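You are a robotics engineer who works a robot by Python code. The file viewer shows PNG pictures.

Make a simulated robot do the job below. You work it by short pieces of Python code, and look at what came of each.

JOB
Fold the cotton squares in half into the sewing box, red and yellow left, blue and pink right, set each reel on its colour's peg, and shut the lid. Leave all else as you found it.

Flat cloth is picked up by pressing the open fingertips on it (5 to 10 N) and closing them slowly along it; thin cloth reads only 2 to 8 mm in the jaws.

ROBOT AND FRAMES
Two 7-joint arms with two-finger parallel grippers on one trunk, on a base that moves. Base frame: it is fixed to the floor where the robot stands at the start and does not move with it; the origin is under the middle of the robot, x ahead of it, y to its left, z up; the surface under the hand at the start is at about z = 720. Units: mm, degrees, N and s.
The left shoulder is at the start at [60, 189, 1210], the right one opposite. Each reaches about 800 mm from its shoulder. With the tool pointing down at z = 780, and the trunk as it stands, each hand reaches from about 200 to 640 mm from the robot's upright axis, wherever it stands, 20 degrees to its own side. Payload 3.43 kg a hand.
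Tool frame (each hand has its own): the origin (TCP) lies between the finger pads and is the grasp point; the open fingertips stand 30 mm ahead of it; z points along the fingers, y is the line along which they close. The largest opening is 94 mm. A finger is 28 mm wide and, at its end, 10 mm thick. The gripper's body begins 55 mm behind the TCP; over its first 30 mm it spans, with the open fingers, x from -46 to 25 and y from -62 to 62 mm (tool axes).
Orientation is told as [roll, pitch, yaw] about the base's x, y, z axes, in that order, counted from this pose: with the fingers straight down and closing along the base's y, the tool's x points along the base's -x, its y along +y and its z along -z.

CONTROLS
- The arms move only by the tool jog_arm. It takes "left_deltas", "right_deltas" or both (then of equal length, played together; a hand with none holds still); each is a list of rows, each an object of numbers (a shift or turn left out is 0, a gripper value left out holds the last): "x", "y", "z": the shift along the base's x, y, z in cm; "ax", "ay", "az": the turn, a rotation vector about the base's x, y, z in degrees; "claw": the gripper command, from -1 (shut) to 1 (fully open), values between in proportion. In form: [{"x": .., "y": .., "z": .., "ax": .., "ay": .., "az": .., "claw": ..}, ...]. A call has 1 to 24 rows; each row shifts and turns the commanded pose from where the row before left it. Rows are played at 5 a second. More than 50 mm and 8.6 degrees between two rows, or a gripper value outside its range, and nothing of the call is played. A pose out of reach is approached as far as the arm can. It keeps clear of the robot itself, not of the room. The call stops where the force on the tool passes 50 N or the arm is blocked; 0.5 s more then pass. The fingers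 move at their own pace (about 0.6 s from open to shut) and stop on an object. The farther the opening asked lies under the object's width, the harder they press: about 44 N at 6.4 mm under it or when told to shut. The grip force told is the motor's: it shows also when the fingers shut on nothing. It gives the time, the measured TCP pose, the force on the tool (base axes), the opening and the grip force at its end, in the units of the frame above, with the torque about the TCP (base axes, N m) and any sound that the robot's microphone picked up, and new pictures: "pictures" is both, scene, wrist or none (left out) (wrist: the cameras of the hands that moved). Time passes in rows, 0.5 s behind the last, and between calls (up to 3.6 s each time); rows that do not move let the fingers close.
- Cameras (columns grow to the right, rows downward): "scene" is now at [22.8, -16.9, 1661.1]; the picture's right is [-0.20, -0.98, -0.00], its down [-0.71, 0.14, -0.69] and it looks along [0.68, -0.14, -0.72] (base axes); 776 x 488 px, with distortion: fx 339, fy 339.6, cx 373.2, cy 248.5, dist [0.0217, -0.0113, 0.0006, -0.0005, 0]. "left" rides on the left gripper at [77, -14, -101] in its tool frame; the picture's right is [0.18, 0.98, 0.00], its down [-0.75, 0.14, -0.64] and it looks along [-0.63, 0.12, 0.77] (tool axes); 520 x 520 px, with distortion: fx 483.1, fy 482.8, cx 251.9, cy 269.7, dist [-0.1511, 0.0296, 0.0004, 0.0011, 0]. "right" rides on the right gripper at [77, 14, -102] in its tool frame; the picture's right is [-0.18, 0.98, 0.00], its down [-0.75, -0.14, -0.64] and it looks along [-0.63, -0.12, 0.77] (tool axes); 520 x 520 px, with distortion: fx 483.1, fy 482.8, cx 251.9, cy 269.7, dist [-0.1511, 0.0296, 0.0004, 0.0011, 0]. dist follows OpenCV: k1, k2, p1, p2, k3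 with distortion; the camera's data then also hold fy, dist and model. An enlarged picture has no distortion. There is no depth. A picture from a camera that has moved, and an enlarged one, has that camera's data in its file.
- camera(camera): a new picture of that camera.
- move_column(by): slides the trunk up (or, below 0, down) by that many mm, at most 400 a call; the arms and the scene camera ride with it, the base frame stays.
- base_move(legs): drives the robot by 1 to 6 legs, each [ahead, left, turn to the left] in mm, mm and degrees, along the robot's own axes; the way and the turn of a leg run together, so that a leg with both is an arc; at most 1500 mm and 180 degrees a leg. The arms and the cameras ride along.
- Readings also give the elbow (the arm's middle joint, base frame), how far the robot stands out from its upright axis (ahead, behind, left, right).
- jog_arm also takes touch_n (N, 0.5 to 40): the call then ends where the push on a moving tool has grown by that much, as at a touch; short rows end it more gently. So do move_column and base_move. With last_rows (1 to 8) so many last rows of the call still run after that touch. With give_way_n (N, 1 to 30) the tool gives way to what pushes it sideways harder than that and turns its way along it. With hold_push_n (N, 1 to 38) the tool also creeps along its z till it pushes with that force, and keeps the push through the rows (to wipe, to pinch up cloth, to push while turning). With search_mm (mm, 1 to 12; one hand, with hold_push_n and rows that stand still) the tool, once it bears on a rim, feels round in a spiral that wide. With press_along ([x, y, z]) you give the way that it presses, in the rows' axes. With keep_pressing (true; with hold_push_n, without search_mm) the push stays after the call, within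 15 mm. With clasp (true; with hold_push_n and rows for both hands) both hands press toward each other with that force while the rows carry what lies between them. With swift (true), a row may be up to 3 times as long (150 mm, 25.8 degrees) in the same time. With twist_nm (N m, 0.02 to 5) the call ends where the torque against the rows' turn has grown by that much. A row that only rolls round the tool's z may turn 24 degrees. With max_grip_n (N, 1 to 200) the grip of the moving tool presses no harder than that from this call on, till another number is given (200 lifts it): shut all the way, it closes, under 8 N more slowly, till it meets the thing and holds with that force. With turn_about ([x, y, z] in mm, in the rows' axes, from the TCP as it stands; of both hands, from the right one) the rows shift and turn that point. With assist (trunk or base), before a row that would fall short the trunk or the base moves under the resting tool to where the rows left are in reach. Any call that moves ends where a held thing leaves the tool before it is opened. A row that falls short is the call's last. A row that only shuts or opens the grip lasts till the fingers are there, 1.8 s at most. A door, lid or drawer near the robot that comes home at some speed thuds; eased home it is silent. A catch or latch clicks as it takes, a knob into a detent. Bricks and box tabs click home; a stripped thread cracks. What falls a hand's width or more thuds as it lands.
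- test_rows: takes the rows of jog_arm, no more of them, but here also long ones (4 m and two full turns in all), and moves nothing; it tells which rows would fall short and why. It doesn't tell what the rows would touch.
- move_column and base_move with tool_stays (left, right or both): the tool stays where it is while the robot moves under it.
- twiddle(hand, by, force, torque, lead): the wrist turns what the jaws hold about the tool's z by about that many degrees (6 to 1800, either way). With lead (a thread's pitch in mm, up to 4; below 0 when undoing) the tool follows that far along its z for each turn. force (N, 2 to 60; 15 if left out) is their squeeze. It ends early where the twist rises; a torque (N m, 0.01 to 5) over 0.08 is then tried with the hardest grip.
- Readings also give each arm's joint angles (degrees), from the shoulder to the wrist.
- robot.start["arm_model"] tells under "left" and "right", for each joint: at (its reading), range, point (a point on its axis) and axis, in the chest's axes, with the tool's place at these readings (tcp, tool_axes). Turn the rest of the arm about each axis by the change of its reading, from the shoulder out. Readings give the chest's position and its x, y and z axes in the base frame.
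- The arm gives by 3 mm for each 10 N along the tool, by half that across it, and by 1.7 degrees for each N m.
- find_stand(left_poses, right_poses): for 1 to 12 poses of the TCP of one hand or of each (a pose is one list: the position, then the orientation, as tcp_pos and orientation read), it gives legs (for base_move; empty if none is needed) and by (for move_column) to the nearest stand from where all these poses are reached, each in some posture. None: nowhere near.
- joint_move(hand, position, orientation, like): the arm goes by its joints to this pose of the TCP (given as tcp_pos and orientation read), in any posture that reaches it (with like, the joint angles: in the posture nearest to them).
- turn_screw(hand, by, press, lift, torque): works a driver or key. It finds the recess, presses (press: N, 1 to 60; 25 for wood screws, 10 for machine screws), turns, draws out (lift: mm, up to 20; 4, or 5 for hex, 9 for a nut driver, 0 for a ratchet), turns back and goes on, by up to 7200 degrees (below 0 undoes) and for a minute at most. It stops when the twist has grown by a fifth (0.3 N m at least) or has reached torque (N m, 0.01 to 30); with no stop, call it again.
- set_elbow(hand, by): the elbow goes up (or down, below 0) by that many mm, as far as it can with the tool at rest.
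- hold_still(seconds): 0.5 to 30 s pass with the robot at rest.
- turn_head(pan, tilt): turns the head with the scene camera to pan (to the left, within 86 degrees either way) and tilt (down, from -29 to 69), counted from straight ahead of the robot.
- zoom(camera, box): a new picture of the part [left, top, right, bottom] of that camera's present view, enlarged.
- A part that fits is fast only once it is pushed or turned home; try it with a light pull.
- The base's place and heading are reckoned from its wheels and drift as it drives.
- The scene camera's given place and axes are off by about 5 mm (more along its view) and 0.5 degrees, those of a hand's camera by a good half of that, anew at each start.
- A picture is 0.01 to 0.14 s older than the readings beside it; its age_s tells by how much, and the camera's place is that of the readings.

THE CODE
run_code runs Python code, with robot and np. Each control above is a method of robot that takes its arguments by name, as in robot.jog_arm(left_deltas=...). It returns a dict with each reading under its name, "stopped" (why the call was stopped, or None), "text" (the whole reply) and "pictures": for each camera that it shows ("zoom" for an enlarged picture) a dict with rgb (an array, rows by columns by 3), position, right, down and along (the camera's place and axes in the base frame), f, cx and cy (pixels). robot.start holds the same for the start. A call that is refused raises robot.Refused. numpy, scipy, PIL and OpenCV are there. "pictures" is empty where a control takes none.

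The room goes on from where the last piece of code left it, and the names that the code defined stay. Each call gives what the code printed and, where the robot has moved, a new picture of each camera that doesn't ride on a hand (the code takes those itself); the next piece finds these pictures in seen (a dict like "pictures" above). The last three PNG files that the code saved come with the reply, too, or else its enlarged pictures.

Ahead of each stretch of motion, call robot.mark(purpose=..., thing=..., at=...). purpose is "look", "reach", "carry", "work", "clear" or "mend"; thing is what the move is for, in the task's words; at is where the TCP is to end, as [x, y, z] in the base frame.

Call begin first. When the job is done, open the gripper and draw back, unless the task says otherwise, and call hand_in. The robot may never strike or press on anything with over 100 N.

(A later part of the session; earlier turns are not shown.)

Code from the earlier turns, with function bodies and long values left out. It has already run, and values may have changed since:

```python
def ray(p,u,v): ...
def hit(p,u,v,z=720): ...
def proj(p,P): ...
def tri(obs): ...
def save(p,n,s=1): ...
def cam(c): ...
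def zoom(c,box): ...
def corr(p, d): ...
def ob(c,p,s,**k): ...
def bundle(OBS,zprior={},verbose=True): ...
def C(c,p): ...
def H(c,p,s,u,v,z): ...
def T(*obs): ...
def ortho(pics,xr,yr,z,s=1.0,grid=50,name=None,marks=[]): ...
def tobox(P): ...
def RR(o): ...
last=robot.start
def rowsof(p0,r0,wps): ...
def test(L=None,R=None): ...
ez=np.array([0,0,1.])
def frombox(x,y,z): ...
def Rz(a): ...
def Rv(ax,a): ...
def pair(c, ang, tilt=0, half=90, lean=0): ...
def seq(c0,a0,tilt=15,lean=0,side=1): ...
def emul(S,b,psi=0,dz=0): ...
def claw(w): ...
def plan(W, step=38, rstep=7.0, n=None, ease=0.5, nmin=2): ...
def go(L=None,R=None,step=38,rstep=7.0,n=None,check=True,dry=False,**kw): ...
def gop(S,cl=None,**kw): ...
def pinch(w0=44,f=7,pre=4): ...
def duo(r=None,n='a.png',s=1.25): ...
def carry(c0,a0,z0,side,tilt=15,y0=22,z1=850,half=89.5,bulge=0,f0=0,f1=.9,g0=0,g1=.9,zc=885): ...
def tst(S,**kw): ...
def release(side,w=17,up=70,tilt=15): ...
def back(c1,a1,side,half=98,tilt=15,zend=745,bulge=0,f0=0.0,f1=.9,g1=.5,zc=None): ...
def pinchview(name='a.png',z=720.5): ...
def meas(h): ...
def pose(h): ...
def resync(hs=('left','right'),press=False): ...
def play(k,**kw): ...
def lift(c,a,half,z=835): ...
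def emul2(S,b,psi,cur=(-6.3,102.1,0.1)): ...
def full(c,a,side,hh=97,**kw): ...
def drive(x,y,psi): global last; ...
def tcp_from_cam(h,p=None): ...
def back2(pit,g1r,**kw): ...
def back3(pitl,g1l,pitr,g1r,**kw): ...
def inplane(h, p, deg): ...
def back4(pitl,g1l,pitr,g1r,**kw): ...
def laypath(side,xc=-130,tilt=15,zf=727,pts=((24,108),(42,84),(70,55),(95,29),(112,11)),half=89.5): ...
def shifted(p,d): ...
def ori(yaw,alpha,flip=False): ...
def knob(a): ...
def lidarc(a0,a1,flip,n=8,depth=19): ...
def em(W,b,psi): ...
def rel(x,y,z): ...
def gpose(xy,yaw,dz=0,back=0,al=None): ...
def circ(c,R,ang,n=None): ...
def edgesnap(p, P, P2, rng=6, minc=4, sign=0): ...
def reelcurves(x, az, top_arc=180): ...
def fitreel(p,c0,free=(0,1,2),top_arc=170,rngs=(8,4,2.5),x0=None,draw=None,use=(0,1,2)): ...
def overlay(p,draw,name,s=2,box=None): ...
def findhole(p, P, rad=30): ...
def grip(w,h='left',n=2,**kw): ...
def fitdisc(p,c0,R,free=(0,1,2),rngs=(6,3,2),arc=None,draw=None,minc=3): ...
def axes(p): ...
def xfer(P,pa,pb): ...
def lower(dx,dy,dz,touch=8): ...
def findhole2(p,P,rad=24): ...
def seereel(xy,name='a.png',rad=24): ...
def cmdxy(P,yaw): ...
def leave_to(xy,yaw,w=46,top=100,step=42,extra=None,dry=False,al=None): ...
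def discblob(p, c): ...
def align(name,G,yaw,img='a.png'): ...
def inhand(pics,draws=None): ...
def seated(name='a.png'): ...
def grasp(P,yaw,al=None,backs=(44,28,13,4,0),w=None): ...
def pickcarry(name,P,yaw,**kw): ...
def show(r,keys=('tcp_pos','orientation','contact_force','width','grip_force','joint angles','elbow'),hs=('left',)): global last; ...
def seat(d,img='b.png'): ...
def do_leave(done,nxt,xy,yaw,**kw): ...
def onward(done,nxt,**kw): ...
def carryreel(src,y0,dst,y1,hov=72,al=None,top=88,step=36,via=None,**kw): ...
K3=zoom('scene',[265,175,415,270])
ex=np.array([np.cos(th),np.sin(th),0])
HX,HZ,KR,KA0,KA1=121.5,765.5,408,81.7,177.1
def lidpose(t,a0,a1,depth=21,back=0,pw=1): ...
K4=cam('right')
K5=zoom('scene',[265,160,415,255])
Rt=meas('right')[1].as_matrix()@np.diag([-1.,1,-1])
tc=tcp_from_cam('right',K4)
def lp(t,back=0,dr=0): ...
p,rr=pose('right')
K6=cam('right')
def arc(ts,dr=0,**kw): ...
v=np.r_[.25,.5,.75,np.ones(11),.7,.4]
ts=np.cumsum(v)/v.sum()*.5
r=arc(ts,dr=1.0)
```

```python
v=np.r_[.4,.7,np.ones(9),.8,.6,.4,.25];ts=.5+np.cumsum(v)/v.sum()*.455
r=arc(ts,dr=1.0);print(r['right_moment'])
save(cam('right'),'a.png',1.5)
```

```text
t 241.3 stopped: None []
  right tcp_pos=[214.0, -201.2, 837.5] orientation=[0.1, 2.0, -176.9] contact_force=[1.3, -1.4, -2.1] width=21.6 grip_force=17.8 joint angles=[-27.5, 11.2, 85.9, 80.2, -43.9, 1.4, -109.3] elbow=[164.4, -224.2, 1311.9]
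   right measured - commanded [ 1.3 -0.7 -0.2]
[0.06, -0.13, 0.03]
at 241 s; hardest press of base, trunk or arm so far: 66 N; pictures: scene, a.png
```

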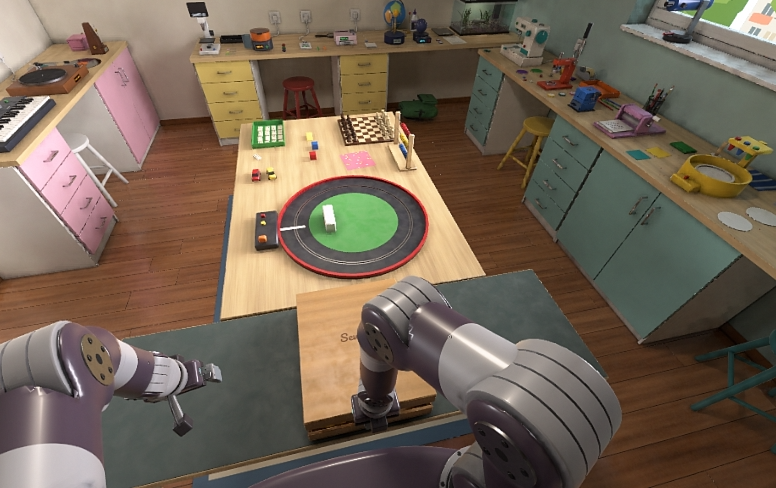

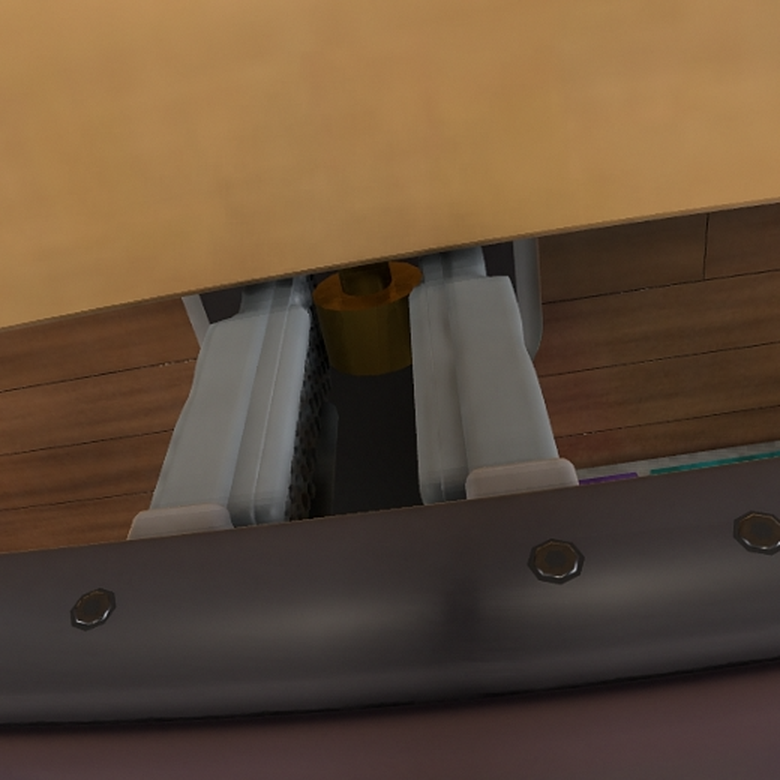

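```python
r=arc(np.linspace(.955,1.016,12)[1:],dr=1.0,touch_n=6);print(r['right_moment']);print(r['text'][:150])
Q=zoom('scene',[285,385,455,465]);save(Q,'a.png',1.5)
```

```text
t 243.8 stopped: stopped in row 10 (right hand): the force on the tool changed by as much as was asked; the commanded pose now lies on the row's line, as far along as the tool got []
  right tcp_pos=[210.5, -201.3, 805.2] orientation=[0.0, 0.0, -177.0] contact_force=[3.0, -3.6, -0.2] width=21.6 grip_force=17.8 joint angles=[-27.0, 21.1, 84.9, 73.9, -44.5, 0.0, -109.2] elbow=[177.8, -215.6, 1284.3]
[-0.06, 0.02, 0.01]
time: 243.8
left_tcp_pos: [315.9, 185.4, 931.0]
left_orientation: [-0.1, -20.0, 12.0]
left_contact_force: [-0.5, -0.2, -0.8]
left_moment: [0.01, 0.0,
at 244 s; hardest press of base, trunk or arm so far: 66 N; pictures: scene, a.png
```

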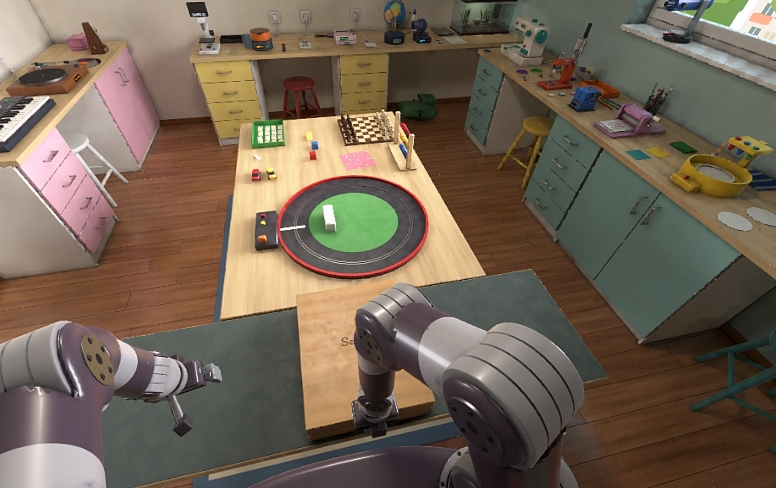

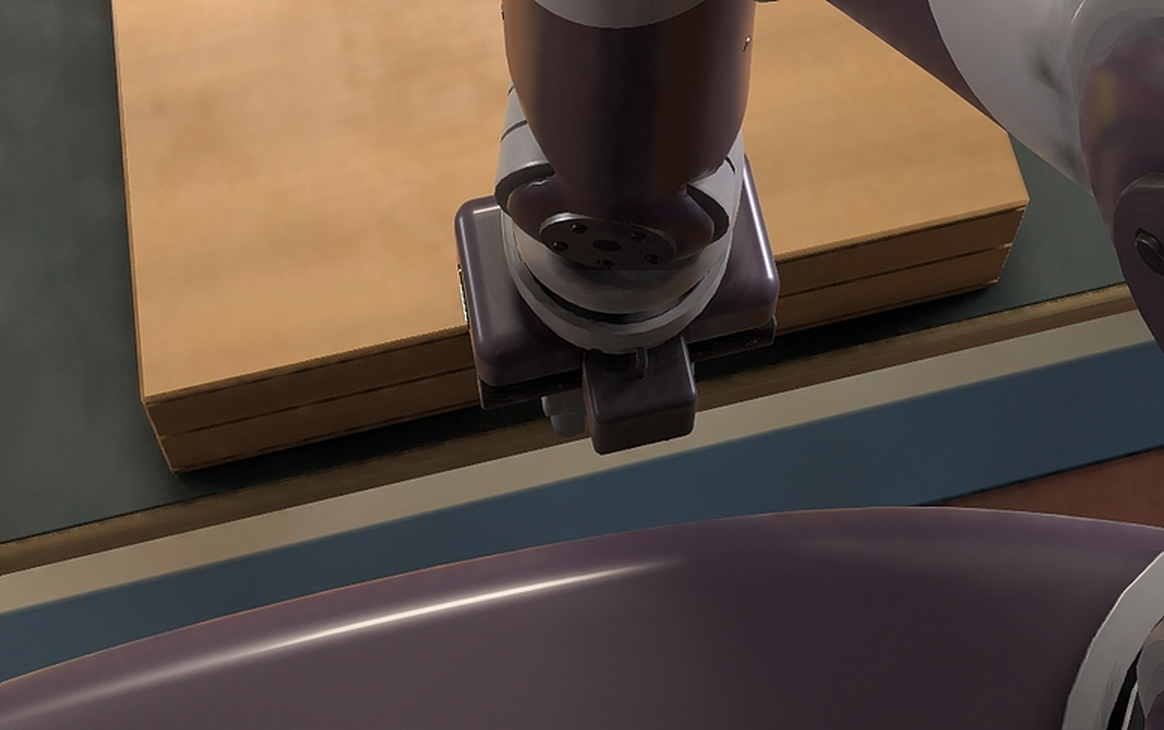

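```python
p,rr=pose('right')
robot.mark(purpose='clear',thing='lid knob',at=[285,-400,950])
play(dict(right_deltas=[dict(claw=claw(44))]))
r=go(None,[(p+np.array([-2,0,45]),rr,claw(60)),(p+np.array([10,-25,100]),rr*Rz(-5),1.0),((285,-400,950),ori(150,0),1.0)],step=38)
Q=zoom('scene',[270,270,470,460]);save(Q,'a.png',1.5)
Q2=zoom('scene',[295,395,445,450]);save(Q2,'b.png',1.5)
print('front corners',tobox(H('scene',Q2,1.5,0,0,803)),last['left_width'],last['right_width'])
```

```text
t 244.8 stopped: None []
  right tcp_pos=[210.7, -200.4, 805.0] orientation=[0.0, -0.1, -177.0] contact_force=[0.4, -0.2, 0.4] width=43.8 grip_force=0.2 joint angles=[-27.0, 21.4, 84.5, 74.1, -44.5, 0.0, -109.2] elbow=[178.9, -217.4, 1282.2]
   right measured - commanded [ 0.2  0.9 -0.2]
t 248.6 stopped: None []
  right tcp_pos=[285.1, -399.8, 948.9] orientation=[-0.1, -0.3, 150.0] contact_force=[-0.9, -0.2, 0.3] width=93.8 grip_force=0.0 joint angles=[19.0, 47.0, -9.5, 138.9, 2.8, 3.8, -169.4] elbow=[236.3, -385.7, 1423.9]
   right measured - commanded [ 0.1  0.2 -1.1]
front corners [-129.7  172.3  803. ] 93.4 93.8
at 249 s; hardest press of base, trunk or arm so far: 66 N; pictures: scene, a.png, b.png
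```

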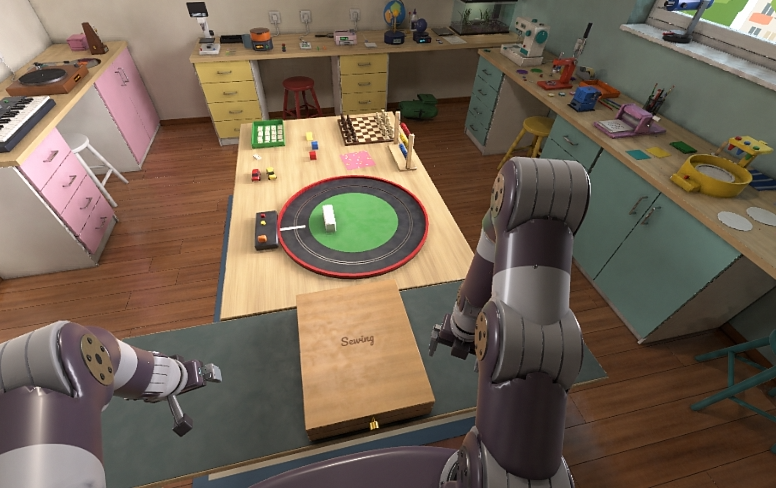

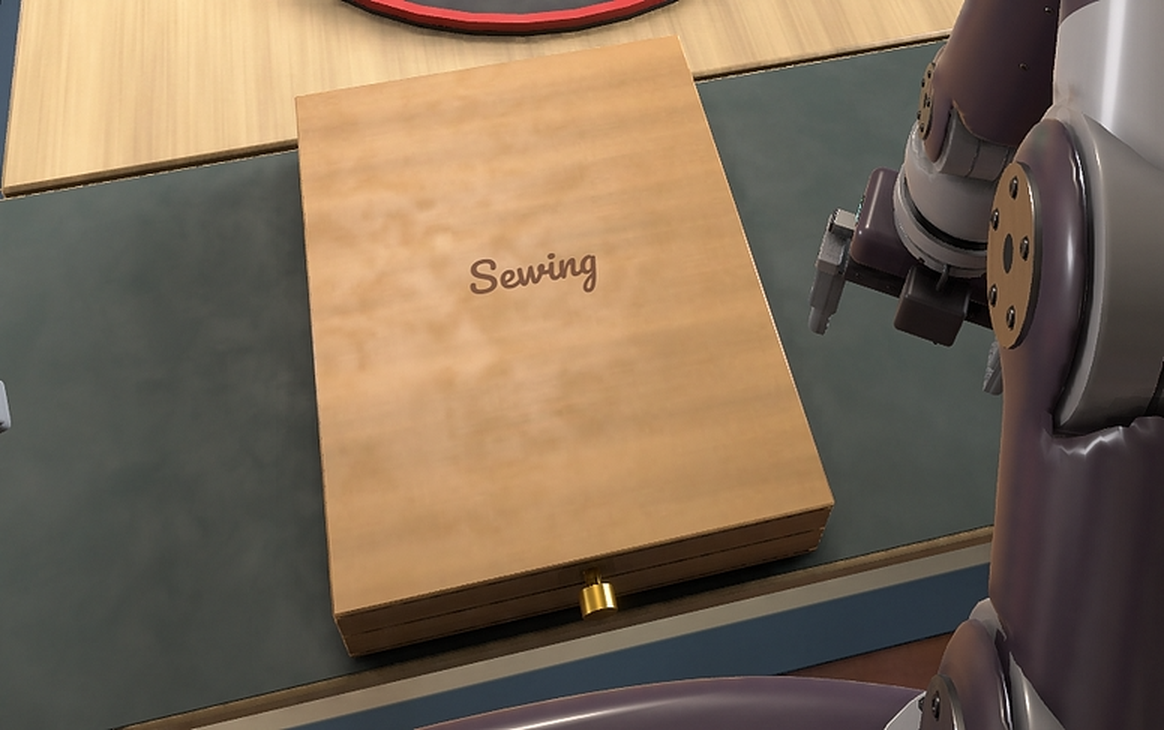

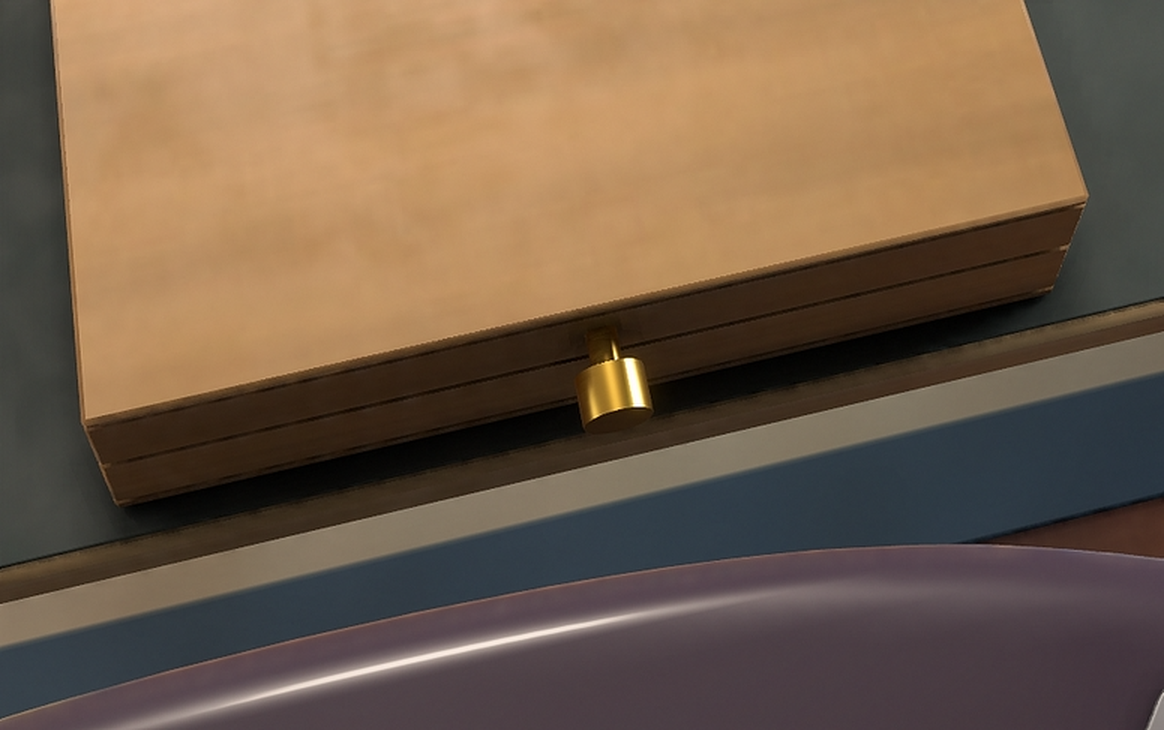

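Request:
hand_in()

```text
Handed in.
```

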